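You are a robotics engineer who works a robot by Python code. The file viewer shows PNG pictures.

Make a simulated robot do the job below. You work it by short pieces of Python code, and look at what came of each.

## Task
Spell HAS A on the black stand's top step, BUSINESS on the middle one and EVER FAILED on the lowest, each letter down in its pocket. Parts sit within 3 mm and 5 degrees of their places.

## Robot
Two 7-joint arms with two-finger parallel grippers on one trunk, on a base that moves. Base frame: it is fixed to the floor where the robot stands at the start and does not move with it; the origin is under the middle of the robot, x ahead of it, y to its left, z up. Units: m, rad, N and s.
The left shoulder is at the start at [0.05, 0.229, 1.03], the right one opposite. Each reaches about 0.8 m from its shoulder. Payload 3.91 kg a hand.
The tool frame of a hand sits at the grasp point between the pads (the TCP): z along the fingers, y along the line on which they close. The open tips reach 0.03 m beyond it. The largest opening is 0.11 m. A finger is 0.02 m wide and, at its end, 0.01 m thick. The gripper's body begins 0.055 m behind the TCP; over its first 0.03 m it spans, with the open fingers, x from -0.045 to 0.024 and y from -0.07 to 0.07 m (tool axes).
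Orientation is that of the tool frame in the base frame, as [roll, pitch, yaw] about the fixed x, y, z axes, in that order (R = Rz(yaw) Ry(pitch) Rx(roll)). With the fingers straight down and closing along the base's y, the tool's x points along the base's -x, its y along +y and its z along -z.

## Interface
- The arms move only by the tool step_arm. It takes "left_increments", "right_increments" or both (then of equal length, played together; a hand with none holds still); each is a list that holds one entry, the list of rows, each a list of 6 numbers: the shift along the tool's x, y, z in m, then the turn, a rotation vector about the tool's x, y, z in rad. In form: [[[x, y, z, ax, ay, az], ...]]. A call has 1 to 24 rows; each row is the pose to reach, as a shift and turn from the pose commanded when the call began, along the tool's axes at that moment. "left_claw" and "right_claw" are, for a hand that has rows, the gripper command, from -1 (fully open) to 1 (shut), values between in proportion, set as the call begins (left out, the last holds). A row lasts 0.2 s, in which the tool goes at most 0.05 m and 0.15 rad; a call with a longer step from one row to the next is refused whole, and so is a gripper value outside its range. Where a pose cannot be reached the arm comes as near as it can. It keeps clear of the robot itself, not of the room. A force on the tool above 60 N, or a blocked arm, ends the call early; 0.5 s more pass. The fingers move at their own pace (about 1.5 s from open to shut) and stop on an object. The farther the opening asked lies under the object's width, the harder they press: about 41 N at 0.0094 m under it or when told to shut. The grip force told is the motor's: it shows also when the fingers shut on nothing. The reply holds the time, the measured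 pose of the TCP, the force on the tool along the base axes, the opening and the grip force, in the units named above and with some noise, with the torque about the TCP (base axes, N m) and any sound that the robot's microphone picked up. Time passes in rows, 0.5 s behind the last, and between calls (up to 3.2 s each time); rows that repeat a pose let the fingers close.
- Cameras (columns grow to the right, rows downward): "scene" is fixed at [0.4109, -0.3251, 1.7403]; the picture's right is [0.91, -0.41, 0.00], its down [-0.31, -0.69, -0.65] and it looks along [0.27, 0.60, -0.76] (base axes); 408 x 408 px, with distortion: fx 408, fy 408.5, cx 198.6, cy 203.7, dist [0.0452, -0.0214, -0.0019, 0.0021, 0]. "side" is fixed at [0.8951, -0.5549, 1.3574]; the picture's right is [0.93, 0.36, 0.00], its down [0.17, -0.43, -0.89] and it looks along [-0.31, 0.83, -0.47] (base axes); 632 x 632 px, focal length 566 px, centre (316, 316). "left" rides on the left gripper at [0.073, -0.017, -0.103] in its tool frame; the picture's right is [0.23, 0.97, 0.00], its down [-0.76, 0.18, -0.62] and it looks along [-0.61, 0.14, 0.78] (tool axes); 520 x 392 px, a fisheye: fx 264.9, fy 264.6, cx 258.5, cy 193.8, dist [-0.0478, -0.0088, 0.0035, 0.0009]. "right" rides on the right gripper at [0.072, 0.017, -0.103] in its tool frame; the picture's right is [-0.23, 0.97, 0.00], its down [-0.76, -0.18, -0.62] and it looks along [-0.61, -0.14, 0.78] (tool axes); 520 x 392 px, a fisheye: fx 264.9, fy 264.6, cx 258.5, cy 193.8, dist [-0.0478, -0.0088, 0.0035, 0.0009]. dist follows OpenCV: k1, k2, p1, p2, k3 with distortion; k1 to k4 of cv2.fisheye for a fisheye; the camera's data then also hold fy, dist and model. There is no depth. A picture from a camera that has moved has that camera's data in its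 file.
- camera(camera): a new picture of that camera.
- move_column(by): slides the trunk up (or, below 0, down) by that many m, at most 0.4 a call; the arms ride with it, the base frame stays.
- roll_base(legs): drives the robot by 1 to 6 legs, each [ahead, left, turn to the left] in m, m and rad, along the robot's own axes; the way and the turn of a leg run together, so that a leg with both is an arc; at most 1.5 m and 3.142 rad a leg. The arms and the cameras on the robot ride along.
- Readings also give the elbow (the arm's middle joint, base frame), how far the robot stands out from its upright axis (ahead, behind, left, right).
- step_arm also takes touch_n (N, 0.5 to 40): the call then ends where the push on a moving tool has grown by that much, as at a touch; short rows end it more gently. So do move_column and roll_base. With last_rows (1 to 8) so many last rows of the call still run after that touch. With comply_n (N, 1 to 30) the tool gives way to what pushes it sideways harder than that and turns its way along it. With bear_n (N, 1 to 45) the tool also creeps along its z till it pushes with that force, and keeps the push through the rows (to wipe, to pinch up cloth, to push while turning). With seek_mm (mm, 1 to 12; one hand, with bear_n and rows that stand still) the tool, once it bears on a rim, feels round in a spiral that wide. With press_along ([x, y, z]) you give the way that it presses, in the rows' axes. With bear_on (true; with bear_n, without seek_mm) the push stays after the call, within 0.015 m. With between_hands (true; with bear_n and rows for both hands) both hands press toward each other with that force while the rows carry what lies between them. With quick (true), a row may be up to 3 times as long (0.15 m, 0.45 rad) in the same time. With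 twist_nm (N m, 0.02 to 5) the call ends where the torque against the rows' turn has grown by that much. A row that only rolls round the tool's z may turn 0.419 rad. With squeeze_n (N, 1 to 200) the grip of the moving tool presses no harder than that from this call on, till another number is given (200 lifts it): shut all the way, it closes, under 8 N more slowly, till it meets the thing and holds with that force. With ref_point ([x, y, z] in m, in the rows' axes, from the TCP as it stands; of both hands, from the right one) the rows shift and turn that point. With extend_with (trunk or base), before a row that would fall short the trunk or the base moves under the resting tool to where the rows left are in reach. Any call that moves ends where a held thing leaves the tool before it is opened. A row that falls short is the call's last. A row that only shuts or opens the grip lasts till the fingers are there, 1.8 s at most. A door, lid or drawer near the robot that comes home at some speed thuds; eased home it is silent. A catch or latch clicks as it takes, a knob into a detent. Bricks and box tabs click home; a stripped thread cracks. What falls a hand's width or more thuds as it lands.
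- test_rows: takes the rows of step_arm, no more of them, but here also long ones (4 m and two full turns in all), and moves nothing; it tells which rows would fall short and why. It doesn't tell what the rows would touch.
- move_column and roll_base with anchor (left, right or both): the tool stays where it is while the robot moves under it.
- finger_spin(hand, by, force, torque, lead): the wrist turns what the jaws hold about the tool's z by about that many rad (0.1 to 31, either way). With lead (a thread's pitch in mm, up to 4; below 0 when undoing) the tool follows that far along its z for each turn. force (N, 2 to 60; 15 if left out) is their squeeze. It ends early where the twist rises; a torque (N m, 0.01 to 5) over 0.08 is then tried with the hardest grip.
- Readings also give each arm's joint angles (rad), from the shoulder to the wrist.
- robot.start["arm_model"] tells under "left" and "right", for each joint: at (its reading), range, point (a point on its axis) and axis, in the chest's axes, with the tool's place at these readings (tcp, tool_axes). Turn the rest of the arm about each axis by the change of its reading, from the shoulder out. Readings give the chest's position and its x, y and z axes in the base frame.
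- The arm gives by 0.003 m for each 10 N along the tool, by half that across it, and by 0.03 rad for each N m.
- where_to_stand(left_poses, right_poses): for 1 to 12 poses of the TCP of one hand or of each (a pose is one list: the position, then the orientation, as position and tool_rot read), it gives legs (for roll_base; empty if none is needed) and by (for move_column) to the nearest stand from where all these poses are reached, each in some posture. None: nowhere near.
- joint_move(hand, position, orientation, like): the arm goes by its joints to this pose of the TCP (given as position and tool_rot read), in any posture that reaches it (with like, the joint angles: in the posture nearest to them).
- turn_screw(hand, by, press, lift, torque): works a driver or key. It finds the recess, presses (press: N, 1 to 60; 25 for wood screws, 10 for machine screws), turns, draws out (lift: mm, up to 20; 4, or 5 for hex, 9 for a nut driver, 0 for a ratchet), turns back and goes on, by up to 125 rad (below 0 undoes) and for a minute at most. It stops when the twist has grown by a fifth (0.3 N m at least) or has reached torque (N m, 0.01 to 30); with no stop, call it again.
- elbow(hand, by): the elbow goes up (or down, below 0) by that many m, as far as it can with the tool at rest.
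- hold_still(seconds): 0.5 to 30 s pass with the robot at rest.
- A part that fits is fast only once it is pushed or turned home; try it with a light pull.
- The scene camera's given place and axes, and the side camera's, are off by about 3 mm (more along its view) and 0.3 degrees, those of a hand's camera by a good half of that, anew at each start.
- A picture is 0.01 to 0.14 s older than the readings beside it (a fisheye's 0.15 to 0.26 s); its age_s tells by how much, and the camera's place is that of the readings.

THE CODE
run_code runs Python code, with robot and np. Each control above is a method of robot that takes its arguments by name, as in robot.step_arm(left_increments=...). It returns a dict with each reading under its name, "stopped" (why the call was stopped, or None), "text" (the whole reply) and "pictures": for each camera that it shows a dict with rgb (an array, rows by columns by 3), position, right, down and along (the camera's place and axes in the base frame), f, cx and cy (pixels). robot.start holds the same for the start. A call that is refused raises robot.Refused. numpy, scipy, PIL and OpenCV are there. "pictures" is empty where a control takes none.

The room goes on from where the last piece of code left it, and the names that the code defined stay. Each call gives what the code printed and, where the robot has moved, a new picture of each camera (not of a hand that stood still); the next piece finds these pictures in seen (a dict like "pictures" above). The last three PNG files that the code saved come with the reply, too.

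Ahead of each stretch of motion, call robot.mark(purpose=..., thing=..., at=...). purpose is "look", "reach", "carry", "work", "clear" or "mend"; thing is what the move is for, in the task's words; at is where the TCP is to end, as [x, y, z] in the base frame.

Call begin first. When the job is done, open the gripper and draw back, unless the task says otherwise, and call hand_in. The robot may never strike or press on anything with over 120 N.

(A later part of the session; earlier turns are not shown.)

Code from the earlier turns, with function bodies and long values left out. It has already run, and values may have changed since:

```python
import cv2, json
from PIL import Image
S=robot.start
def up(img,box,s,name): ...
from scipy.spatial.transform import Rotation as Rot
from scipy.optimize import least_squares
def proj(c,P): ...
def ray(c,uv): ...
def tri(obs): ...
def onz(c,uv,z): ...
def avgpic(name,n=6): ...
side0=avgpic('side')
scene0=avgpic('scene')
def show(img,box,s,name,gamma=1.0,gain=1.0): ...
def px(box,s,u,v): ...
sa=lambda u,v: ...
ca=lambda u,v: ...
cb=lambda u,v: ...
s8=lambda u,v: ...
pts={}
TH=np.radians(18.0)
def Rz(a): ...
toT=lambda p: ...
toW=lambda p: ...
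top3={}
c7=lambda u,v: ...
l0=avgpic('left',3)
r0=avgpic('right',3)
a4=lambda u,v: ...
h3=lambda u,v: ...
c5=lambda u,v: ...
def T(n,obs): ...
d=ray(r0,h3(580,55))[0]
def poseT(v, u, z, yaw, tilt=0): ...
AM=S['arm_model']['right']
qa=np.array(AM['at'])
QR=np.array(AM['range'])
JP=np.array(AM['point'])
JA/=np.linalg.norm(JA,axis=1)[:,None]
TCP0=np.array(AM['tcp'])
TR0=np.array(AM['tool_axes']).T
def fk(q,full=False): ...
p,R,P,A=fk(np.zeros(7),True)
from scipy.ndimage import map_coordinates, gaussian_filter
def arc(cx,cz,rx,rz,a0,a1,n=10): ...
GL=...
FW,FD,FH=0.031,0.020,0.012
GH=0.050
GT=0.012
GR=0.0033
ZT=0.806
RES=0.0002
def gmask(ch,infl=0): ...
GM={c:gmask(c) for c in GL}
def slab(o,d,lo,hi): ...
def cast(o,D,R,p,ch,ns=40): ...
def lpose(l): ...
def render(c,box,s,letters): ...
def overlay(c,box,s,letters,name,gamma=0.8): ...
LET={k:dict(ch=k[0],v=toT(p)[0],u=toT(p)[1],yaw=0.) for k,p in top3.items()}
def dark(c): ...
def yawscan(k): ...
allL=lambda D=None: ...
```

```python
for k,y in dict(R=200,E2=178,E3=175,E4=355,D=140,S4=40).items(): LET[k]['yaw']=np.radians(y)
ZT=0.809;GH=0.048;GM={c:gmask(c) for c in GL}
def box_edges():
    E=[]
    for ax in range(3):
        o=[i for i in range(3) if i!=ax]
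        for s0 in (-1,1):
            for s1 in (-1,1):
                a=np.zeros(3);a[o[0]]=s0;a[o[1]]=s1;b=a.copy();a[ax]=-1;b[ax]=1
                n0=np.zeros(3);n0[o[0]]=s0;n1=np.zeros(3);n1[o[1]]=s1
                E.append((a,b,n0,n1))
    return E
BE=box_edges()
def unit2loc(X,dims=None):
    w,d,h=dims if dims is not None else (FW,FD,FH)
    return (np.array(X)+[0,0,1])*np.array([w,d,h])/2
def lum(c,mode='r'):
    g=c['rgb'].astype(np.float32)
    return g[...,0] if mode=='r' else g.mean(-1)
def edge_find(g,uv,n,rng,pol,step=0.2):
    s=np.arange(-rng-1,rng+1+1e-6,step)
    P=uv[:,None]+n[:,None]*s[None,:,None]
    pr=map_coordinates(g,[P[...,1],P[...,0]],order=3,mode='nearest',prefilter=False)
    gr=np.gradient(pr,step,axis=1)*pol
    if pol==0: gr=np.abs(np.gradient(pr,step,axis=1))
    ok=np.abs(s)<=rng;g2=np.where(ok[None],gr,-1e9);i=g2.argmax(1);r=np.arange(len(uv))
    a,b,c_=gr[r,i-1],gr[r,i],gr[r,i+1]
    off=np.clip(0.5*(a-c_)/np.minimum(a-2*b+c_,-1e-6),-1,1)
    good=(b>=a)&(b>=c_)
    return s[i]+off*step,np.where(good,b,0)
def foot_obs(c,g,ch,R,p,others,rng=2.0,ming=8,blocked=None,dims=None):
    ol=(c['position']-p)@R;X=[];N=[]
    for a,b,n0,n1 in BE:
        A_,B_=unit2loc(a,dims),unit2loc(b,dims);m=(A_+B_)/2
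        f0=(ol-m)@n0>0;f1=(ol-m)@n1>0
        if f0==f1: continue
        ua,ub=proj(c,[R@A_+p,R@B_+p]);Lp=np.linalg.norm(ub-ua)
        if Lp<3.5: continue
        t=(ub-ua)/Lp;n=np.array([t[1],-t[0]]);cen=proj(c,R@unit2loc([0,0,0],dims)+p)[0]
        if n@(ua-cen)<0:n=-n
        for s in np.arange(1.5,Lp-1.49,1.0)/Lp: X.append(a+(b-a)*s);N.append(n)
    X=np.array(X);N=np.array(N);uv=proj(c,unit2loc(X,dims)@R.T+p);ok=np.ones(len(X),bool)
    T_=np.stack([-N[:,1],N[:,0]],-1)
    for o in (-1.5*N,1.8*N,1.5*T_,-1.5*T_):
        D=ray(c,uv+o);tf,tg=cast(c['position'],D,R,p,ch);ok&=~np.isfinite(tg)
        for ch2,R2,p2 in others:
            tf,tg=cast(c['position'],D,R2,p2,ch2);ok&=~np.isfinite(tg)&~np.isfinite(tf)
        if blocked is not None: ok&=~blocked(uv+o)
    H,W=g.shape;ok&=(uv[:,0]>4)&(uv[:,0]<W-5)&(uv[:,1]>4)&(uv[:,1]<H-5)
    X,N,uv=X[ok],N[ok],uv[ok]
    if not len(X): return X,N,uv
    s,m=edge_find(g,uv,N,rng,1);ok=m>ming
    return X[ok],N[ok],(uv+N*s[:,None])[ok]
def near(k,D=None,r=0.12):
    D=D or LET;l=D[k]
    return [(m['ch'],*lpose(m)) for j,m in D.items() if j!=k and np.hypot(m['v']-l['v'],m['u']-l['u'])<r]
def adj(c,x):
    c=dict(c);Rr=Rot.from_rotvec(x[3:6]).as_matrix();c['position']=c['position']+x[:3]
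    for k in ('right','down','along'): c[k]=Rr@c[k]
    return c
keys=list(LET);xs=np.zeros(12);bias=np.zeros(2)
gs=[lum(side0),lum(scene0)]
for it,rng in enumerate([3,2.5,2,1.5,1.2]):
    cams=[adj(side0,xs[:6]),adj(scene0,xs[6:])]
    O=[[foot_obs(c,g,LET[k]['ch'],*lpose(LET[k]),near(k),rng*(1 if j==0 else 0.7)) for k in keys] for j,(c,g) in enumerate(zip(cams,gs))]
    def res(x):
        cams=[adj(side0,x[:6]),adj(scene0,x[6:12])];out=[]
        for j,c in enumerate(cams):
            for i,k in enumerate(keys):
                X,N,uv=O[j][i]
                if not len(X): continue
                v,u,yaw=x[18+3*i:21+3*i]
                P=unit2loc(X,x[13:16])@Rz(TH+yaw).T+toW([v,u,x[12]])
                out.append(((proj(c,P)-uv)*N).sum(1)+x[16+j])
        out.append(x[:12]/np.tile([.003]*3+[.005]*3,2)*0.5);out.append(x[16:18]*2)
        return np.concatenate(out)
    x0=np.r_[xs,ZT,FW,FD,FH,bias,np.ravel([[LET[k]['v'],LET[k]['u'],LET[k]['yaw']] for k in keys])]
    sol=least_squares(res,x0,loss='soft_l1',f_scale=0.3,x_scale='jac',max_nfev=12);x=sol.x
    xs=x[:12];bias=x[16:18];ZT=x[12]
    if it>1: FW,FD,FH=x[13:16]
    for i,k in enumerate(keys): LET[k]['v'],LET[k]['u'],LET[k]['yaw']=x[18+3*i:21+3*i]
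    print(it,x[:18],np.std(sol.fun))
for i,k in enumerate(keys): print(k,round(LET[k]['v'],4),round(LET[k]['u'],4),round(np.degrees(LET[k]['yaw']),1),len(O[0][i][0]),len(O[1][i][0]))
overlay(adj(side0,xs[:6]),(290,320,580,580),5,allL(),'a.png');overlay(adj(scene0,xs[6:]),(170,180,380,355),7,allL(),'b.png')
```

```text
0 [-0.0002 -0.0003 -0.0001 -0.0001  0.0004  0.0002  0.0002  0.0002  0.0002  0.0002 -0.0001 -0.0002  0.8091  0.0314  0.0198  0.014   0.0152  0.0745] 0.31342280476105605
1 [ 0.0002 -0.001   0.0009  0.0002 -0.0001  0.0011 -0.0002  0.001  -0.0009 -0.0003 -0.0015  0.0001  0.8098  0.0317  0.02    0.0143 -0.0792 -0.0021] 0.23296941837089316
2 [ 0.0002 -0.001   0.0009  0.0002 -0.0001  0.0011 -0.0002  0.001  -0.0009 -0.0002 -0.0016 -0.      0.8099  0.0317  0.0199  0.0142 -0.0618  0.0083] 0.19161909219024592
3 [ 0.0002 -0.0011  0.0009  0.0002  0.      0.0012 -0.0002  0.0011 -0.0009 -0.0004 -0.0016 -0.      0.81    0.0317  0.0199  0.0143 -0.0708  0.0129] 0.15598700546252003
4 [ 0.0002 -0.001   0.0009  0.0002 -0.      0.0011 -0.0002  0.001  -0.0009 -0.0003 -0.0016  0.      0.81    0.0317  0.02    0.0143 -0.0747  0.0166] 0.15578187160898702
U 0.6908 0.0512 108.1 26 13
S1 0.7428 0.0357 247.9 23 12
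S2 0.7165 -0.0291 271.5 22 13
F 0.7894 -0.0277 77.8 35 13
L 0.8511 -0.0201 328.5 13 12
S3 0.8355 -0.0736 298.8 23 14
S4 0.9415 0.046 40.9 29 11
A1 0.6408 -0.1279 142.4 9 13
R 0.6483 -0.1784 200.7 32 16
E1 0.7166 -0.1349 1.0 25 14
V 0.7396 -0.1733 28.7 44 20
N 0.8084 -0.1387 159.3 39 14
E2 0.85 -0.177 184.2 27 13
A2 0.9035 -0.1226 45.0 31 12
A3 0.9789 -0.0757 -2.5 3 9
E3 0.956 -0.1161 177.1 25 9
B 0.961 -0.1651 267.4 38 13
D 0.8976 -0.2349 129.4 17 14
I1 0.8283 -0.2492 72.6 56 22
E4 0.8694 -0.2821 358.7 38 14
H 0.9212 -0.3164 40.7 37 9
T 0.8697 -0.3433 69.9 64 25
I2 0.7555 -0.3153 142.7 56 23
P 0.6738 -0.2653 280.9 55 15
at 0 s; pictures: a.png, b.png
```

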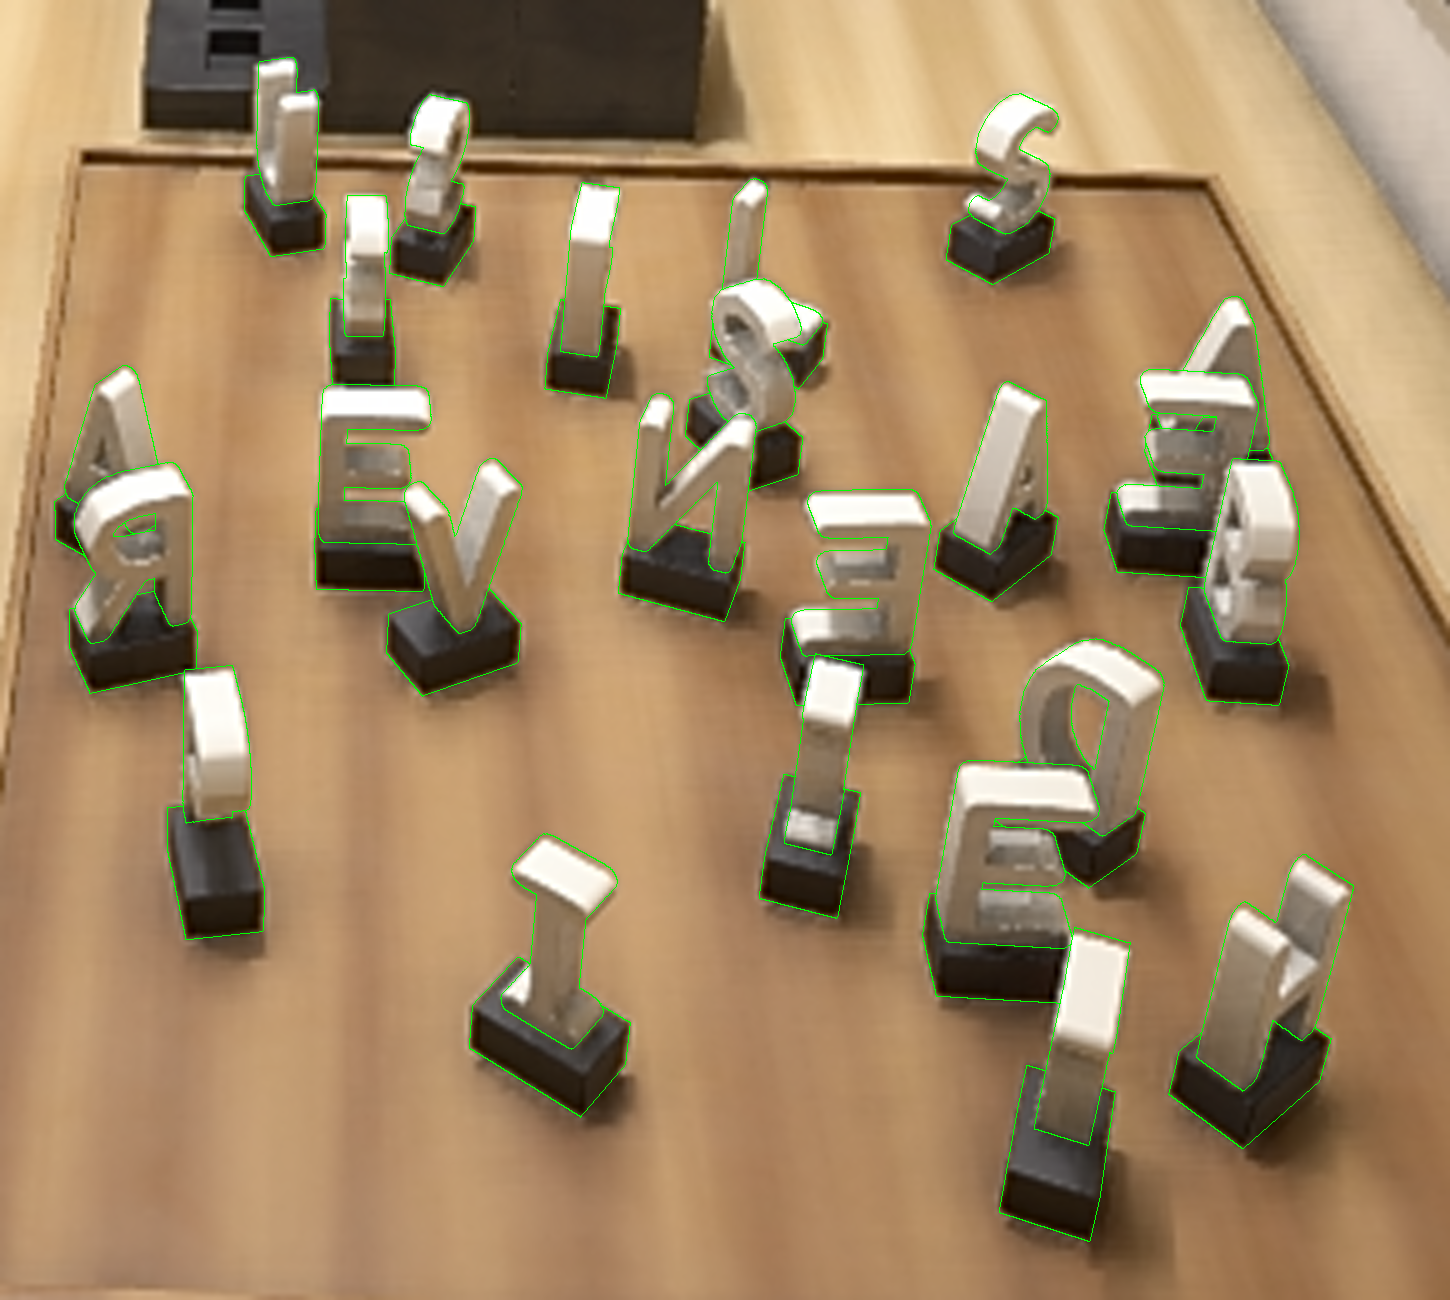

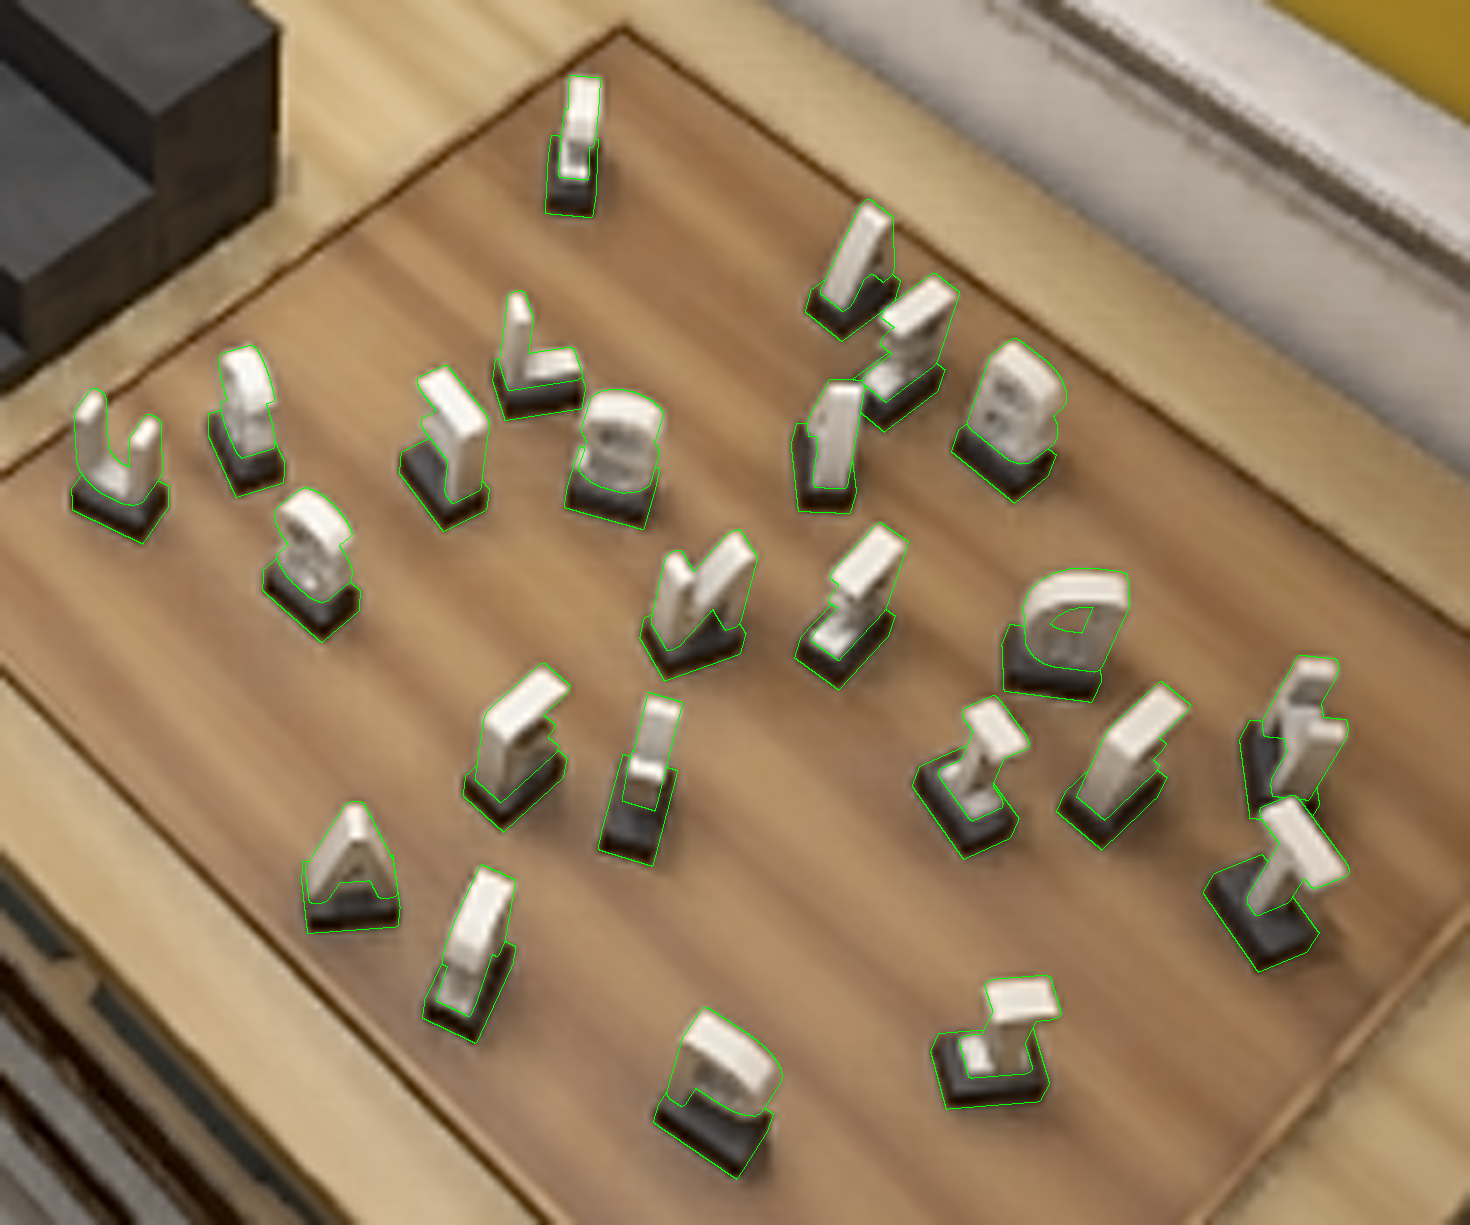

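```python
import copy
GH=0.047;GM={c:gmask(c) for c in GL}
LET0=copy.deepcopy(LET);sideA=adj(side0,xs[:6]);sceneA=adj(scene0,xs[6:])
PITCH=0.0394;UC=0.355
ROWS={0:(0.6715,0.822,'EVER FAILED'),1:(0.742,0.868,'BUSINESS'),2:(0.812,0.914,'HAS A')}
POCK=[(r,i,ch) for r,(v,z,w) in ROWS.items() for i,ch in enumerate(w) if ch!=' ']
def pock(r,i):
    v,z,w=ROWS[r];return np.array([v,UC+((len(w)-1)/2-i)*PITCH,z])
def Rx_(a):c,s=np.cos(a),np.sin(a);return np.array([[1,0,0],[0,c,-s],[0,s,c]])
def Ry_(a):c,s=np.cos(a),np.sin(a);return np.array([[c,0,s],[0,1,0],[-s,0,c]])
def fk2(q):
    R=np.eye(3);p=np.array([0.05,-0.229,0]);P=[];A=[]
    for i,(ax,off) in enumerate([((0,-1,0),(0,0,0)),((-1,0,0),(0,0,0)),((0,0,-1),(0.02,0,-0.31)),((0,-1,0),(-0.02,0,-0.30)),((0,0,-1),(0,0,0)),((0,-1,0),(0,0,0)),((0,0,-1),(0,0,-0.19))]):
        P.append(p);A.append(R@ax)
        R=R@(Ry_(-q[i]) if ax[1] else Rx_(-q[i]) if ax[0] else Rz(-q[i]));p=p+R@off
    return p,R@np.diag([-1,1,-1.]),np.array(P),np.array(A)
print(fk2(qa)[0],TCP0)
def jac(q):
    p,R,P,A=fk2(q);return np.vstack([np.cross(A,p-P).T,A.T*0.3])
def ik_all(p,R,n=72):
    sh=np.array([0.05,-0.229,0]);w=p-R[:,2]*0.19;d=np.linalg.norm(w-sh)
    a=np.hypot(.31,.02);b=np.hypot(.30,.02)
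    if d>a+b-1e-4: return []
    q4=np.arccos((d*d-a*a-b*b)/(2*a*b))-np.arctan2(.02,.31)-np.arctan2(.02,.30)
    q4=np.arccos((d*d-a*a-b*b)/(2*a*b))+np.arctan2(.02,.31)+np.arctan2(.02,.30)
    wl=np.array([.02,0,-.31])+Ry_(-q4)@[-.02,0,-.30]
    if abs(np.linalg.norm(wl)-d)>1e-4: raise Exception((np.linalg.norm(wl),d))
    e=(w-sh)/d;R0=Rot.align_vectors([e],[wl/d])[0].as_matrix();out=[]
    for ph in np.linspace(0,2*np.pi,n,endpoint=False):
        R3=Rot.from_rotvec(e*ph).as_matrix()@R0
        e1=-Rot.from_matrix(R3).as_euler('YXZ')
        Rw=(R3@Ry_(-q4)).T@R@np.diag([-1,1,-1.]);e2=-Rot.from_matrix(Rw).as_euler('ZYZ')
        for s in (e1,np.array([e1[0]+np.pi,np.pi-e1[1],e1[2]+np.pi])):
            for t in (e2,np.array([e2[0]+np.pi,-e2[1],e2[2]+np.pi])):
                q=(np.r_[s,q4,t]+np.pi)%(2*np.pi)-np.pi
                if np.all(q>QR[:,0]) and np.all(q<QR[:,1]): out.append(q)
    return out
Rdown=lambda yaw:Rz(yaw)@np.diag([1,-1,-1.])
def inchest(pT,yaw,st):
    bv,bu,h,dz=st;return Rz(-h)@(np.array(pT)-[bv,bu,1.03+dz]),Rdown(yaw-h)
import warnings;warnings.filterwarnings('ignore')
def report(st,items):
    for n,pT,yaw in items:
        p,R=inchest(pT,yaw,st);Q=ik_all(p,R);d=np.linalg.norm(p+[0,0,.19]-[.05,-.229,0])
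        Q=[q for q in Q if q[5]>0]
        if not Q: print(n,'none',round(d,3));continue
        m=[np.minimum(q-QR[:,0],QR[:,1]-q)[[0,1,2,4,5]].min() for q in Q];q=Q[int(np.argmax(np.minimum(m,0.4)+0*np.arange(len(m))+3*np.array([np.linalg.svd(jac(q))[1][-1] for q in Q])))]
        print(n,round(d,3),len(Q),np.round(q,2),'elb',np.round(fk2(q)[2][3],2),'sv',round(np.linalg.svd(jac(q))[1][-1],3))
items=[(k,[LET[k]['v'],LET[k]['u'],0.858],LET[k]['yaw']) for k in ('U','A1','R','I2','H','B','A3','S4','F','D','E4')]+[(f'p{r}{i}',pock(r,i)+[0,0,0.036],-np.pi/2) for r,i in [(0,0),(0,10),(1,0),(1,7),(2,0),(2,4)]]
for st in [(0.28,0.15,np.radians(45),0.08),(0.29,0.11,np.radians(55),0.1)]:
    print(st);report(st,items)
```

```text
[ 0.3518 -0.0182  0.1216] [ 0.3518 -0.0182  0.1216]
(0.28, 0.15, np.float64(0.7853981633974483), 0.08)
U none 0.224
A1 0.231 41 [1.41 0.29 1.85 2.5  1.85 1.55 1.77] elb [ 0.34 -0.34 -0.05] sv 0.122
R 0.272 39 [1.39 0.48 1.84 2.35 1.81 1.55 0.71] elb [ 0.31 -0.39 -0.05] sv 0.137
I2 0.443 65 [1.27 0.82 1.8  1.65 1.77 1.59 2.08] elb [ 0.24 -0.47 -0.06] sv 0.138
H 0.562 88 [ 1.2   0.95  1.7   0.94  1.85  1.59 -1.82] elb [ 0.2  -0.49 -0.06] sv 0.082
B 0.523 85 [1.33 0.54 1.61 1.22 1.79 1.58 0.64] elb [ 0.3  -0.41 -0.06] sv 0.107
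A3 0.515 68 [ 1.33  0.35  1.54  1.27  1.83  1.61 -0.78] elb [ 0.33 -0.35 -0.07] sv 0.112
S4 0.469 54 [ 1.34 -0.02  1.51  1.52  1.81  1.61 -1.42] elb [ 0.35 -0.24 -0.07] sv 0.131
F 0.322 60 [ 1.93  2.05 -2.03  2.16 -1.78  1.55 -0.42] elb [-0.06 -0.51 -0.05] sv 0.149
D 0.497 70 [1.31 0.64 1.67 1.37 1.79 1.59 2.79] elb [ 0.28 -0.43 -0.06] sv 0.119
E4 0.501 78 [ 1.28  0.76  1.71  1.35  1.79  1.59 -1.31] elb [ 0.25 -0.46 -0.06] sv 0.118
p00 0.567 2 [ 1.05 -0.21 -0.59  0.9  -2.71  1.88  2.97] elb [ 0.32 -0.15 -0.14] sv 0.082
p010 0.244 19 [ 1.36  1.36 -1.62  2.45 -1.8   1.44 -2.82] elb [ 0.13 -0.53 -0.02] sv 0.124
p10 0.539 2 [ 1.99  0.05 -2.51  1.11 -0.68  1.08  2.97] elb [ 0.34 -0.23  0.11] sv 0.089
p17 0.328 9 [ 1.4   1.19 -1.44  2.14 -1.63  1.59 -2.99] elb [ 0.18 -0.51 -0.02] sv 0.156
p20 0.53 8 [ 1.9   0.41 -2.08  1.17 -1.14  1.36  2.99] elb [ 0.33 -0.34  0.08] sv 0.096
p24 0.421 4 [-0.81  2.4   0.58  1.76 -1.07  1.12  2.97] elb [ 0.23 -0.43  0.15] sv 0.117
(0.29, 0.11, np.float64(0.9599310885968813), 0.1)
U none 0.204
A1 none 0.216
R 0.257 38 [1.24 0.66 2.02 2.41 1.93 1.6  0.62] elb [ 0.27 -0.43 -0.08] sv 0.128
I2 0.425 46 [1.11 0.97 2.   1.73 1.83 1.58 1.99] elb [ 0.19 -0.5  -0.08] sv 0.141
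H 0.54 86 [ 1.    1.03  1.9   1.11  1.9   1.59 -1.93] elb [ 0.17 -0.5  -0.08] sv 0.095
B 0.498 83 [1.25 0.64 1.71 1.37 1.83 1.57 0.55] elb [ 0.27 -0.43 -0.08] sv 0.12
A3 0.489 84 [ 1.26  0.43  1.63  1.42  1.86  1.6  -0.85] elb [ 0.31 -0.38 -0.08] sv 0.124
S4 0.444 62 [ 1.3   0.07  1.6   1.65  1.84  1.59 -1.47] elb [ 0.35 -0.27 -0.08] sv 0.138
F 0.299 60 [ 1.35 -0.01  1.77  2.25  1.87  1.56 -2.67] elb [ 0.35 -0.25 -0.07] sv 0.145
D 0.474 70 [1.19 0.75 1.79 1.5  1.85 1.59 2.71] elb [ 0.25 -0.45 -0.08] sv 0.129
E4 0.479 74 [ 1.12  0.87  1.86  1.47  1.86  1.6  -1.39] elb [ 0.21 -0.48 -0.09] sv 0.127
p00 0.563 12 [ 1.31  0.14 -1.33  0.93 -1.9   1.57 -2.99] elb [ 0.35 -0.25 -0.08] sv 0.082
p010 0.231 21 [ 1.18  1.45 -1.56  2.5  -1.9   1.39 -2.68] elb [ 0.1  -0.53 -0.02] sv 0.115
p10 none 0.53
p17 0.31 19 [ 1.31  1.33 -1.41  2.21 -1.68  1.53 -2.88] elb [ 0.14 -0.53 -0.02] sv 0.148
p20 0.515 2 [ 2.07  0.44 -2.49  1.27 -0.87  1.14  2.99] elb [ 0.31 -0.35  0.12] sv 0.098
p24 0.399 5 [-0.63  2.44  0.23  1.85 -0.94  0.92  2.98] elb [ 0.21 -0.42  0.18] sv 0.112
at 0 s; pictures: none, as the robot has not moved
```

```python
def swivel(q):
    p,R,P,A=fk2(q);sh,el,w=P[0],P[3],P[5];e=(w-sh)/np.linalg.norm(w-sh)
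    dn=np.array([0,0,-1.]);dn=dn-e*(dn@e);dn/=np.linalg.norm(dn);rt=np.cross(e,[0,0,1.]);rt/=np.linalg.norm(rt)
    return np.degrees(np.arctan2((el-sh)@rt,(el-sh)@dn))
def stand_for(sv,su,h,dz):
    o=Rz(h)@[.05,-.229,0];return (sv-o[0],su-o[1],h,dz)
items=[(k,[LET[k]['v'],LET[k]['u'],0.86],LET[k]['yaw']+np.pi) for k in ('U','A1','R','I2','H','B','A3','S4','S2','F','D','E4')]+[(f'p{r}{i}',pock(r,i)+[0,0,0.036],np.pi/2) for r,i in [(0,0),(0,10),(1,0),(1,7),(2,0),(2,4)]]+[('hov10',pock(0,10)+[0,0,0.11],np.pi/2),('hovA1',[.64,-.128,.93],0)]
def rep2(st):
    print('stand',np.round(st,3))
    for n,pT,yaw in items:
        p,R=inchest(pT,yaw,st);Q=ik_all(p,R);d=np.linalg.norm(p+[0,0,.19]-[.05,-.229,0])
        Q=[q for q in Q if q[5]>0 and np.minimum(q-QR[:,0],QR[:,1]-q)[[0,1,2,4,5]].min()>0.08]
        s=[]
        for br in (0,1):
            Qb=[q for q in Q if (q[1]>np.pi/2)==br and swivel(q)>0];sw=sorted(round(swivel(q)) for q in Qb)
            seg=[];
            for a in sw:
                if seg and a-seg[-1][1]<8: seg[-1][1]=a
                else: seg.append([a,a])
            s.append(seg)
        Qb=[q for q in Q if q[1]<np.pi/2 and swivel(q)>0]
        q=min(Qb,key=lambda q:abs(swivel(q)-50)) if Qb else np.zeros(7)
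        print(' ',n,round(d,3),s,np.round(q,2),round(fk2(q)[2][3][2]+1.03+st[3],2))
for a in [(0.47,0.03,np.radians(40),0.15),(0.485,0.035,np.radians(42),0.2)]: rep2(stand_for(*a))
```

```text
stand [0.284 0.173 0.698 0.15 ]
  U 0.257 [[[51, 96]], [[101, 131], [156, 166]]] [-0.48  0.66  0.35  2.4  -2.34  1.93  2.25] 0.96
  A1 0.266 [[[53, 68]], [[113, 173]]] [-0.81  0.18  1.08  2.37 -2.31  1.9   0.83] 0.97
  R 0.303 [[[53, 68]], [[123, 178]]] [-0.8   0.2   1.21  2.23 -2.28  1.9  -0.35] 0.97
  I2 0.467 [[[37, 72]], [[67, 177]]] [-0.73  0.62  1.3   1.54 -2.25  1.79  0.38] 1.0
  H 0.583 [[[22, 112], [147, 147]], [[62, 67], [122, 177]]] [-0.2   1.13  0.79  0.74 -2.27  1.58  2.07] 1.06
  B 0.544 [[[22, 112]], [[117, 177]]] [ 0.02  1.04  0.45  1.08 -2.26  1.68 -1.48] 1.03
  A3 0.536 [[[34, 119]], [[134, 154]]] [ 0.26  0.98  0.2   1.14 -2.31  1.71 -2.87] 1.02
  S4 0.489 [[[32, 47]], [[152, 172]]] [ 0.31  0.86  0.03  1.42 -2.33  1.81  2.98] 0.99
  S2 0.285 [[[55, 80], [155, 175]], [[60, 175]]] [-0.66  0.6   0.68  2.3  -2.27  1.87 -0.91] 0.97
  F 0.35 [[[49, 89]], [[84, 179]]] [-0.4   0.69  0.61  2.06 -2.3   1.92  2.38] 0.96
  D 0.52 [[[23, 93], [158, 178]], [[48, 178]]] [-0.31  0.92  0.88  1.24 -2.33  1.76  0.79] 1.01
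  E4 0.523 [[[23, 53], [173, 178]], [[38, 53], [143, 178]]] [-0.43  0.89  1.04  1.22 -2.32  1.75  2.95] 1.01
  p00 0.575 [[[24, 139]], []] [ 1.08 -0.14 -1.05  0.82 -2.32  1.62 -0.06] 1.05
  p010 0.273 [[[53, 113]], [[133, 143]]] [ 0.01  0.83 -0.32  2.35 -2.31  1.89 -0.09] 0.97
  p10 0.544 [[[23, 143]], []] [ 1.08  0.09 -0.93  1.08 -2.3   1.78 -0.12] 1.04
  p17 0.341 [[[57, 117]], [[122, 137]]] [ 0.51  0.85 -0.56  2.09 -2.1   1.92 -0.07] 1.0
  p20 0.531 [[[44, 139]], []] [ 1.12  0.27 -0.86  1.17 -2.22  1.88 -0.24] 1.06
  p24 0.423 [[[62, 127]], [[127, 132]]] [ 0.94  0.79 -0.83  1.74 -1.97  1.88 -0.14] 1.06
  hov10 0.246 [[[67, 107]], [[107, 142]]] [ 0.36  1.09 -0.49  2.45 -1.93  1.86  0.16] 1.04
  hovA1 0.24 [[[66, 66]], [[151, 156]]] [-1.05  0.37  1.27  2.47 -1.95  1.88  0.41] 1.03
stand [0.295 0.172 0.733 0.2  ]
  U 0.274 [[[36, 106]], [[116, 121], [146, 166]]] [-0.59  0.55  0.31  2.34 -2.5   1.78  2.17] 1.0
  A1 0.288 [[[40, 70]], [[120, 170]]] [-0.76  0.01  1.05  2.29 -2.48  1.79  0.66] 1.0
  R 0.323 [[[39, 74]], [[124, 174]]] [-0.73  0.04  1.19  2.16 -2.44  1.81 -0.51] 0.99
  I2 0.478 [[[25, 80]], [[85, 175]]] [-0.68  0.52  1.29  1.48 -2.34  1.7   0.3 ] 1.02
  H 0.588 [[[22, 152]], [[57, 67]]] [-0.25  1.05  0.83  0.68 -2.28  1.48  2.03] 1.09
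  B 0.547 [[[22, 127]], [[137, 162]]] [-0.08  0.96  0.53  1.06 -2.3   1.59 -1.51] 1.06
  A3 0.537 [[[38, 128]], []] [ 0.12  0.9   0.32  1.13 -2.36  1.63 -2.9 ] 1.05
  S4 0.491 [[[25, 50]], []] [ 0.17  0.84  0.08  1.41 -2.34  1.69  2.99] 1.03
  S2 0.3 [[[38, 83], [153, 163]], [[103, 173]]] [-0.63  0.37  0.66  2.25 -2.49  1.82 -1.1 ] 0.99
  F 0.359 [[[40, 95], [145, 145]], [[105, 150], [175, 180]]] [-0.48  0.58  0.6   2.02 -2.4   1.79  2.32] 1.0
  D 0.525 [[[23, 98], [163, 178]], [[43, 178]]] [-0.35  0.83  0.91  1.21 -2.37  1.65  0.75] 1.04
  E4 0.53 [[[24, 59], [174, 179]], [[34, 59], [144, 179]]] [-0.46  0.8   1.04  1.18 -2.35  1.64  2.91] 1.04
  p00 0.579 [[[24, 139]], []] [ 1.01 -0.13 -1.08  0.78 -2.35  1.52 -0.05] 1.08
  p010 0.288 [[[35, 115]], []] [-0.17  0.74 -0.28  2.29 -2.49  1.79 -0.18] 1.0
  p10 0.542 [[[23, 138]], []] [ 0.99  0.12 -0.95  1.09 -2.33  1.7  -0.11] 1.07
  p17 0.343 [[[48, 118]], [[138, 138]]] [ 0.25  0.72 -0.39  2.08 -2.33  1.92 -0.19] 1.0
  p20 0.524 [[[35, 135]], []] [ 1.02  0.32 -0.86  1.22 -2.26  1.8  -0.21] 1.08
  p24 0.416 [[[53, 123]], []] [ 0.67  0.71 -0.6   1.78 -2.18  1.91 -0.21] 1.05
  hov10 0.248 [[[59, 109]], [[119, 144]]] [ 0.02  0.93 -0.31  2.44 -2.2   1.89  0.04] 1.04
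  hovA1 0.25 [[[59, 69]], [[129, 174]]] [-0.92  0.16  1.17  2.43 -2.2   1.88  0.21] 1.04
at 0 s; pictures: none, as the robot has not moved
```

```python
Ls=[robot.camera(camera='right') for i in range(5)]
print(Ls[0].keys())
for l in Ls: print(l['pictures']['right']['position'],l['pictures']['right']['along'])
robot.mark(purpose='reach',thing='letter D',at=[0.351,-0.018,1.35])
r=robot.move_column(by=0.2);print(r['text'])
```

```text
dict_keys(['stopped', 'text', 'taken', 'pictures'])
[ 0.2797 -0.0008  1.2535] [ 0.6068 -0.1428 -0.782 ]
[ 0.2797 -0.0008  1.2535] [ 0.6068 -0.1428 -0.782 ]
[ 0.2797 -0.0008  1.2535] [ 0.6068 -0.1428 -0.782 ]
[ 0.2797 -0.0008  1.2535] [ 0.6068 -0.1428 -0.782 ]
[ 0.2797 -0.0008  1.2535] [ 0.6068 -0.1428 -0.782 ]
clock: 3.0
left_position: [0.3305, 0.3353, 1.3339]
left_tool_rot: [-3.141, 0.001, -3.139]
left_wrist_force: [-1.0, -0.2, 0.4]
left_moment: [-0.03, 0.0, -0.04]
left_width: 0.1099
left_grasp_force: 0.0
left_joint angles: [-0.024, 2.271, 0.538, 1.747, 2.377, -1.824, 0.496]
left_elbow: [0.0728, 0.4602, 1.4371]
right_position: [0.3518, -0.0187, 1.3504]
right_tool_rot: [3.141, -0.001, 3.141]
right_wrist_force: [-1.0, 0.2, -0.4]
right_moment: [-0.04, 0.04, 0.0]
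right_width: 0.1097
right_grasp_force: 0.1
right_joint angles: [2.161, 0.229, -1.274, 1.45, -0.991, 2.012, -1.696]
right_elbow: [0.3017, -0.2813, 1.4039]
trunk travel left (down, up): [-0.45, 0.053]
robot x, y, heading: [-0.0016, 0.0014, -0.0]
stands out: [0.397, 0.295, 0.533, 0.347]
chest position: [-0.0003, 0.0013, 1.2288]
chest axes: [[1.0, 0.0, -0.0001], [0.0, 1.0, 0.0], [0.0001, 0.0, 1.0]]
at 3 s; pictures: scene, right, left, side
```

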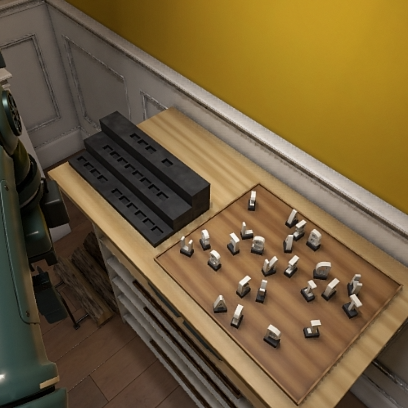

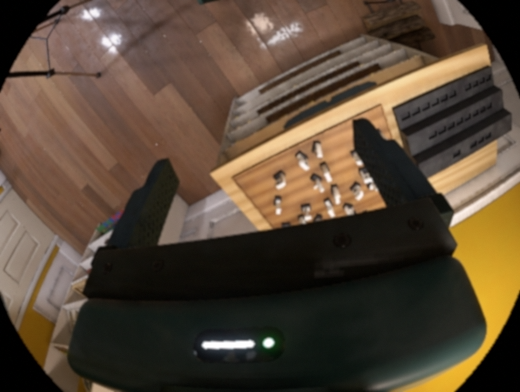

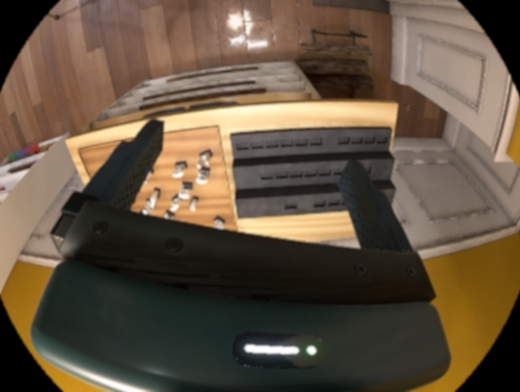

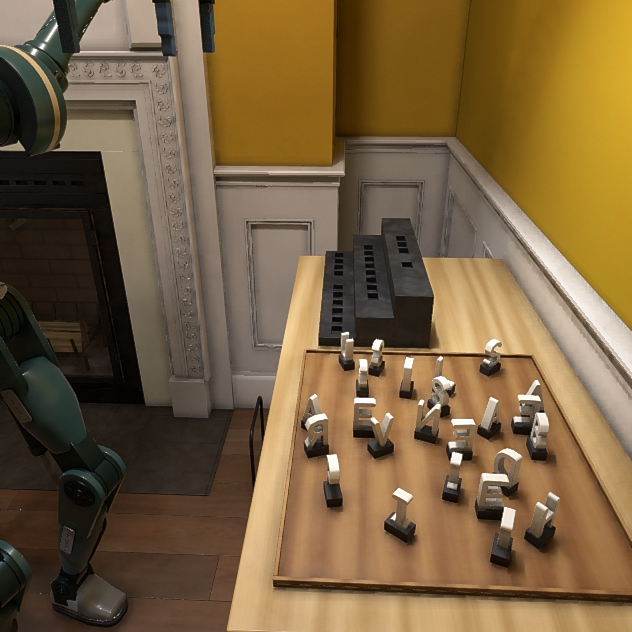

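```python
side1=avgpic('side',2);l1=avgpic('left',3);r1=avgpic('right',3)
d=ray(side1,[126,470])[0]
for y in (0.15,0.18,0.2,0.22): print('knee front',side1['position']+d*(y-side1['position'][1])/d[1])
print('toe',onz(side1,[[128,606],[110,626],[52,608]],0))
print('pillar',toT(onz(side1,[[174,417],[208,418],[232,408],[100,404]],0)))
show(l1['rgb'],(220,0,520,280),4,'a.png',0.8)
show(side1['rgb'],(0,0,260,200),4,'b.png',0.8)
```

```text
knee front [0.1984 0.15   0.5142]
knee front [0.1688 0.18   0.4783]
knee front [0.149  0.2    0.4544]
knee front [0.1293 0.22   0.4305]
toe [[ 0.0968  0.1647  0.    ]
 [ 0.0889  0.1029  0.    ]
 [-0.0844  0.0898  0.    ]]
pillar [[ 0.0485  0.9148  0.    ]
 [ 0.1805  0.9152  0.    ]
 [ 0.2611  0.9822  0.    ]
 [-0.268   0.9824  0.    ]]
at 3 s; pictures: a.png, b.png
```

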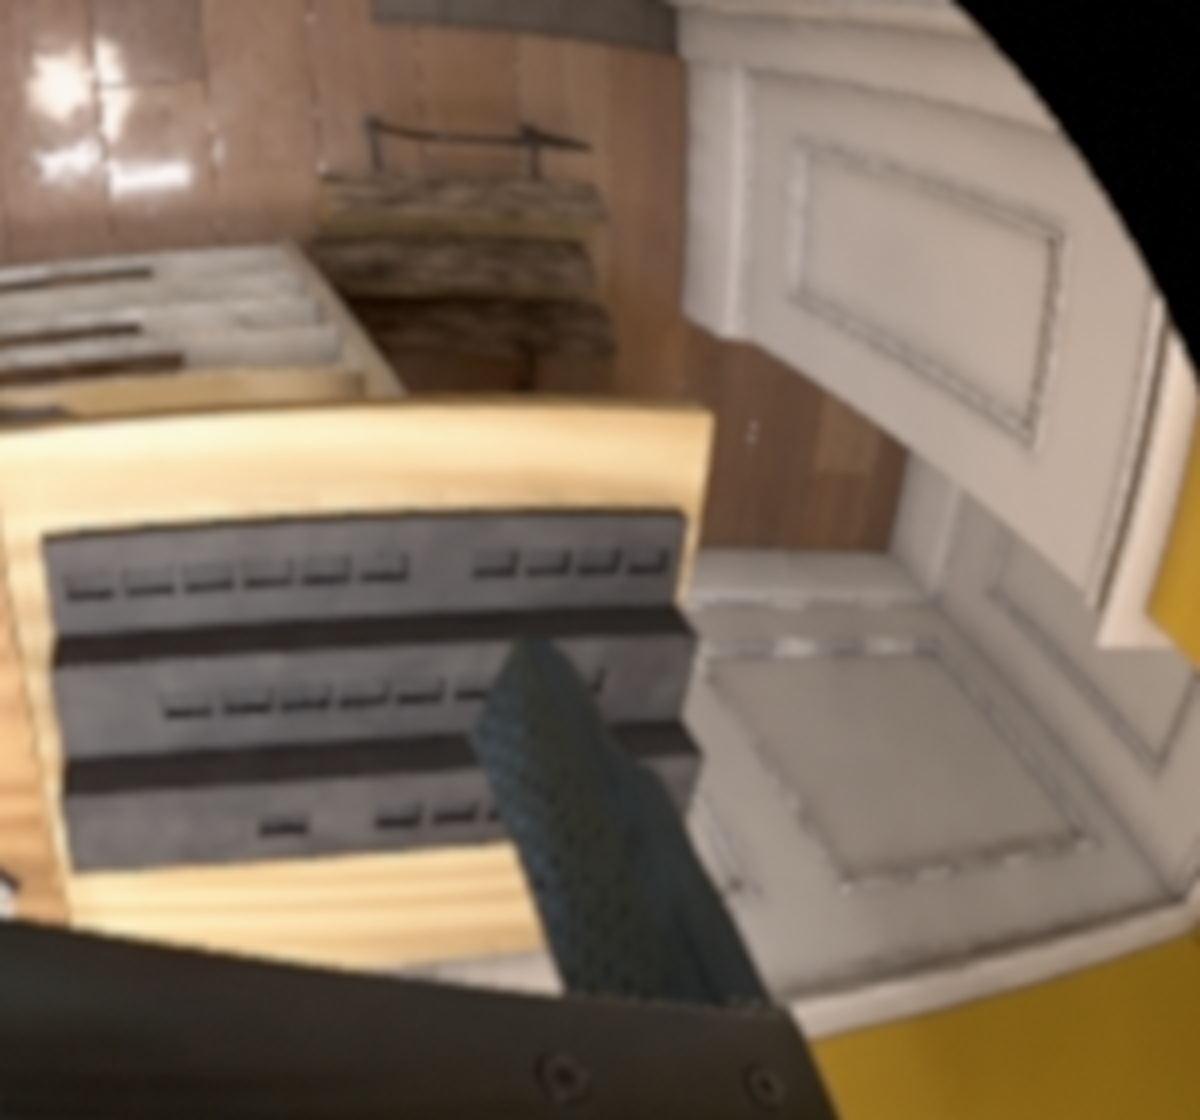

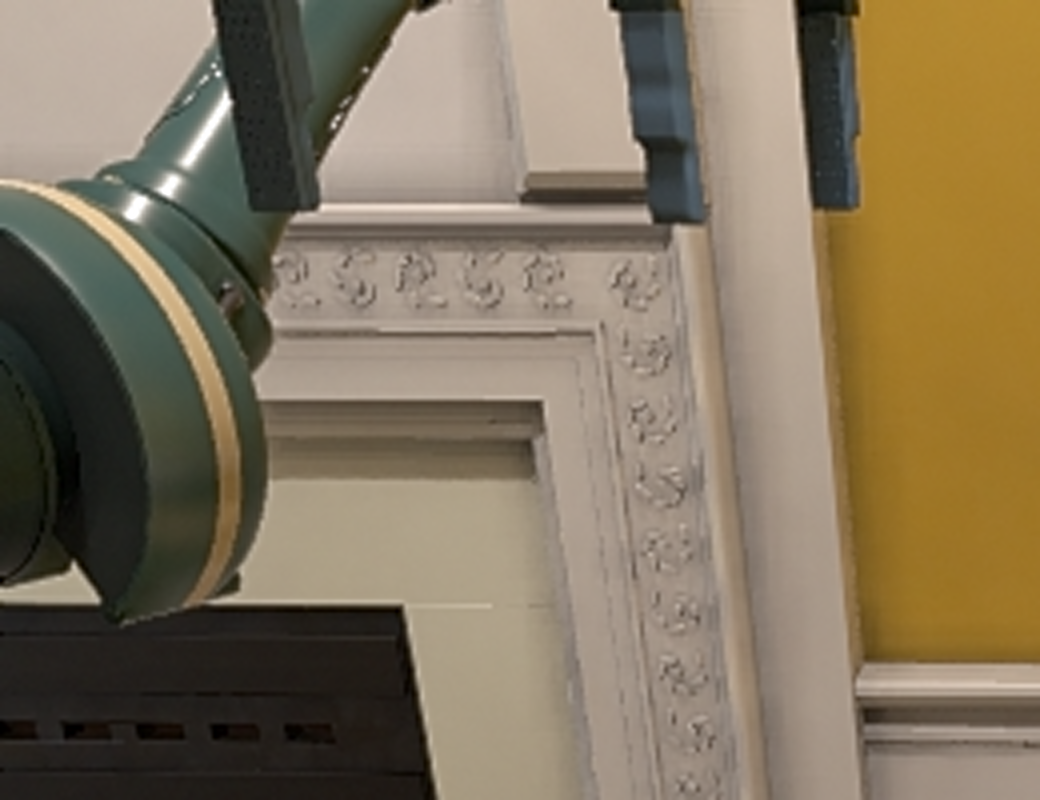

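```python
st=stand_for(0.478,0.028,np.radians(42),0.2);print(st)
tw=toW([st[0],st[1],0]);hd=st[2]+TH
leg=Rz(-hd)@tw;print(tw,leg)
robot.mark(purpose='reach',thing='letter D',at=list(tw+Rz(hd)@[0.352,-0.018,1.35]))
r=robot.roll_base(legs=[[0,0,float(hd)],[float(leg[0]),float(leg[1]),0]]);print(r['text'])
print(toT(r['chest position']))
```

```text
(np.float64(0.2876118498699517), np.float64(0.16472363471638038), np.float64(0.7330382858376184), 0.2)
[0.2226 0.2455 0.    ] [ 0.324 -0.07   0.   ]
clock: 8.2
left_position: [0.0958, 0.699, 1.3339]
left_tool_rot: [3.14, 0.001, -2.09]
left_wrist_force: [-0.1, 0.6, 0.7]
left_moment: [0.01, 0.0, 0.03]
left_width: 0.1099
left_grasp_force: 0.0
left_joint angles: [-0.024, 2.272, 0.538, 1.747, 2.377, -1.824, 0.494]
left_elbow: [-0.1426, 0.5369, 1.4369]
right_position: [0.413, 0.5408, 1.3522]
right_tool_rot: [3.141, -0.001, -2.091]
right_wrist_force: [0.1, 0.0, -0.3]
right_moment: [-0.05, -0.01, -0.02]
right_width: 0.1097
right_grasp_force: 0.0
right_joint angles: [2.162, 0.229, -1.274, 1.449, -0.991, 2.012, -1.698]
right_elbow: [0.6155, 0.3656, 1.4035]
trunk travel left (down, up): [-0.448, 0.055]
robot x, y, heading: [0.2191, 0.2437, 1.049]
stands out: [0.398, 0.295, 0.533, 0.347]
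chest position: [0.2214, 0.2445, 1.2275]
chest axes: [[0.4984, 0.867, -0.0007], [-0.867, 0.4984, 0.0002], [0.0005, 0.0005, 1.0]]
[0.2861 0.1641 1.2275]
at 8 s; pictures: scene, right, left, side
```

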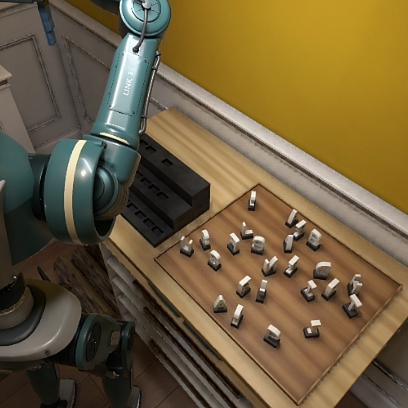

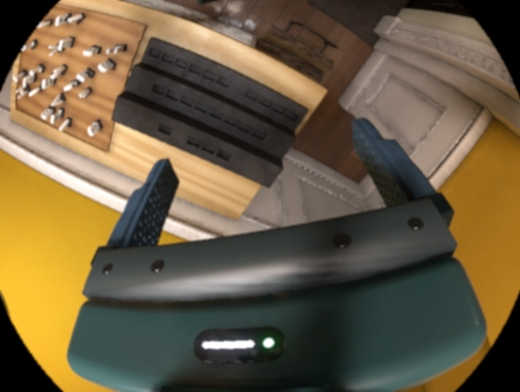

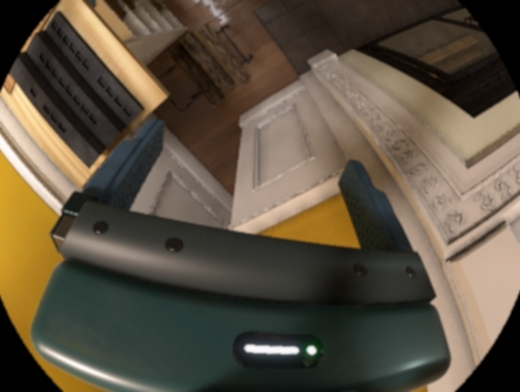

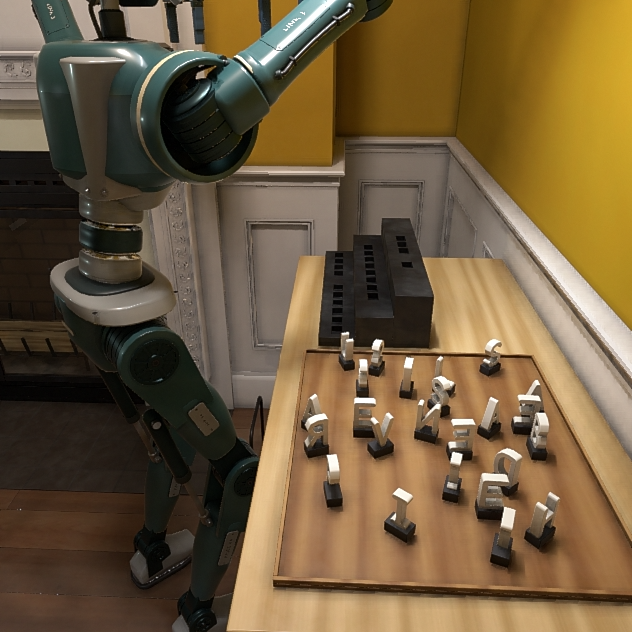

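```python
r2=avgpic('right',4)
CH=dict(p=np.array([0.2214,0.2445,1.2285]),h=1.049)
# stand: origin on the lowest step's top, middle of its row; x toward the back, y to the left
SD=dict(D=0.070,Hs=0.046,L=0.455,pitch=0.0394,pw=0.0215,pl=0.0335,dep=0.010,da=0.0,H0=0.017)
WORD=['EVER FAILED','BUSINESS','HAS A']
def pocket_loc(r,i,sd=None):
    sd=sd or SD;return np.array([r*sd['D'],((len(WORD[r])-1)/2-i)*sd['pitch'],r*sd['Hs']])
def stand_cast(o,D,R,p,sd):
    o=(o-p)@R;d=D@R;d=np.where(np.abs(d)<1e-9,1e-9,d);n=len(d)
    best=np.full(n,np.inf);lab=np.zeros(n,int)
    for k in range(3):
        lo=np.array([(k-.5)*sd['D']-sd['da'],-sd['L']/2,-sd['H0']]);hi=np.array([(k+.5)*sd['D']-sd['da'],sd['L']/2,k*sd['Hs']])
        t0=(lo-o)/d;t1=(hi-o)/d;tm=np.minimum(t0,t1);a=tm.max(1);b=np.maximum(t0,t1).min(1);ax=tm.argmax(1)
        m=(a<b)&(a<best)&(a>0);best[m]=a[m];lab[m]=np.array([4,5,1+k])[ax[m]]
    for k in range(3):
        i=np.nonzero(lab==1+k)[0]
        if not len(i): continue
        P=o+d[i]*best[i,None];nw=len(WORD[k])
        j=np.round((nw-1)/2-P[:,1]/sd['pitch']).astype(int);val=np.array([c!=' ' for c in WORD[k]]+[False])
        jj=np.where((j<0)|(j>=nw),nw,j);x=P[:,0]-k*sd['D'];y=P[:,1]-((nw-1)/2-j)*sd['pitch']
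        m=val[jj]&(np.abs(x)<sd['pw']/2)&(np.abs(y)<sd['pl']/2)
        i=i[m];x=x[m];y=y[m];dd=d[i]
        t=np.stack([(np.sign(dd[:,0])*sd['pw']/2-x)/dd[:,0],(np.sign(dd[:,1])*sd['pl']/2-y)/dd[:,1],-sd['dep']/dd[:,2]],-1)
        ax=t.argmin(1);best[i]+=t.min(1)
        lab[i]=np.where(ax==2,6,np.where(ax==0,7+(dd[:,0]>0),9+(dd[:,1]>0)))
    return lab,best
NL=11
def grid(c,box,s):
    x0,y0,x1,y1=box
    U,V=np.meshgrid(x0+(np.arange((x1-x0)*s)+.5)/s-.5,y0+(np.arange((y1-y0)*s)+.5)/s-.5)
    rs=np.random.RandomState(0)
    uv=np.stack([U.ravel(),V.ravel()],-1)
    return uv,U.shape
def camD(c,box,s,jit=True):
    uv,sh=grid(c,box,s)
    if jit: uv=uv+(np.random.RandomState(0).rand(*uv.shape)-.5)/s
    return ray(c,uv),sh
def down(a,s,sig):
    a=cv2.GaussianBlur(a.astype(np.float32),(0,0),sig*s) if sig>0 else a.astype(np.float32)
    return cv2.resize(a,(a.shape[1]//s,a.shape[0]//s),interpolation=cv2.INTER_AREA)
def spose(x): return Rz(TH+x[3]),toW(x[:3])
SX=np.array([0.6715,UC,0.822,0.])
def stand_overlay(c,box,s,R,p,name,gamma=0.6,gain=1.0,letters=()):
    D,sh=camD(c,box,s,False);lab,t=stand_cast(c['position'],D,R,p,SD);lab=lab.reshape(sh)
    if len(letters):
        l2=render(c,box,s,letters);lab=np.where(l2>0,l2+20,lab)
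    im=show(c['rgb'],box,s,None,gamma,gain);e=(lab!=np.roll(lab,1,0))|(lab!=np.roll(lab,1,1));im[e]=(0.5*im[e]+np.array([0,127,0])).astype(np.uint8)
    if name: Image.fromarray(im).save(name)
    return im
stand_overlay(sideA,(310,210,440,352),9,*spose(SX),'a.png')
stand_overlay(sceneA,(60,105,220,252),8,*spose(SX),'b.png')
stand_overlay(r2,(105,25,320,195),6,*spose(SX),'c.png')
```

```text
at 8 s; pictures: a.png, b.png, c.png
```

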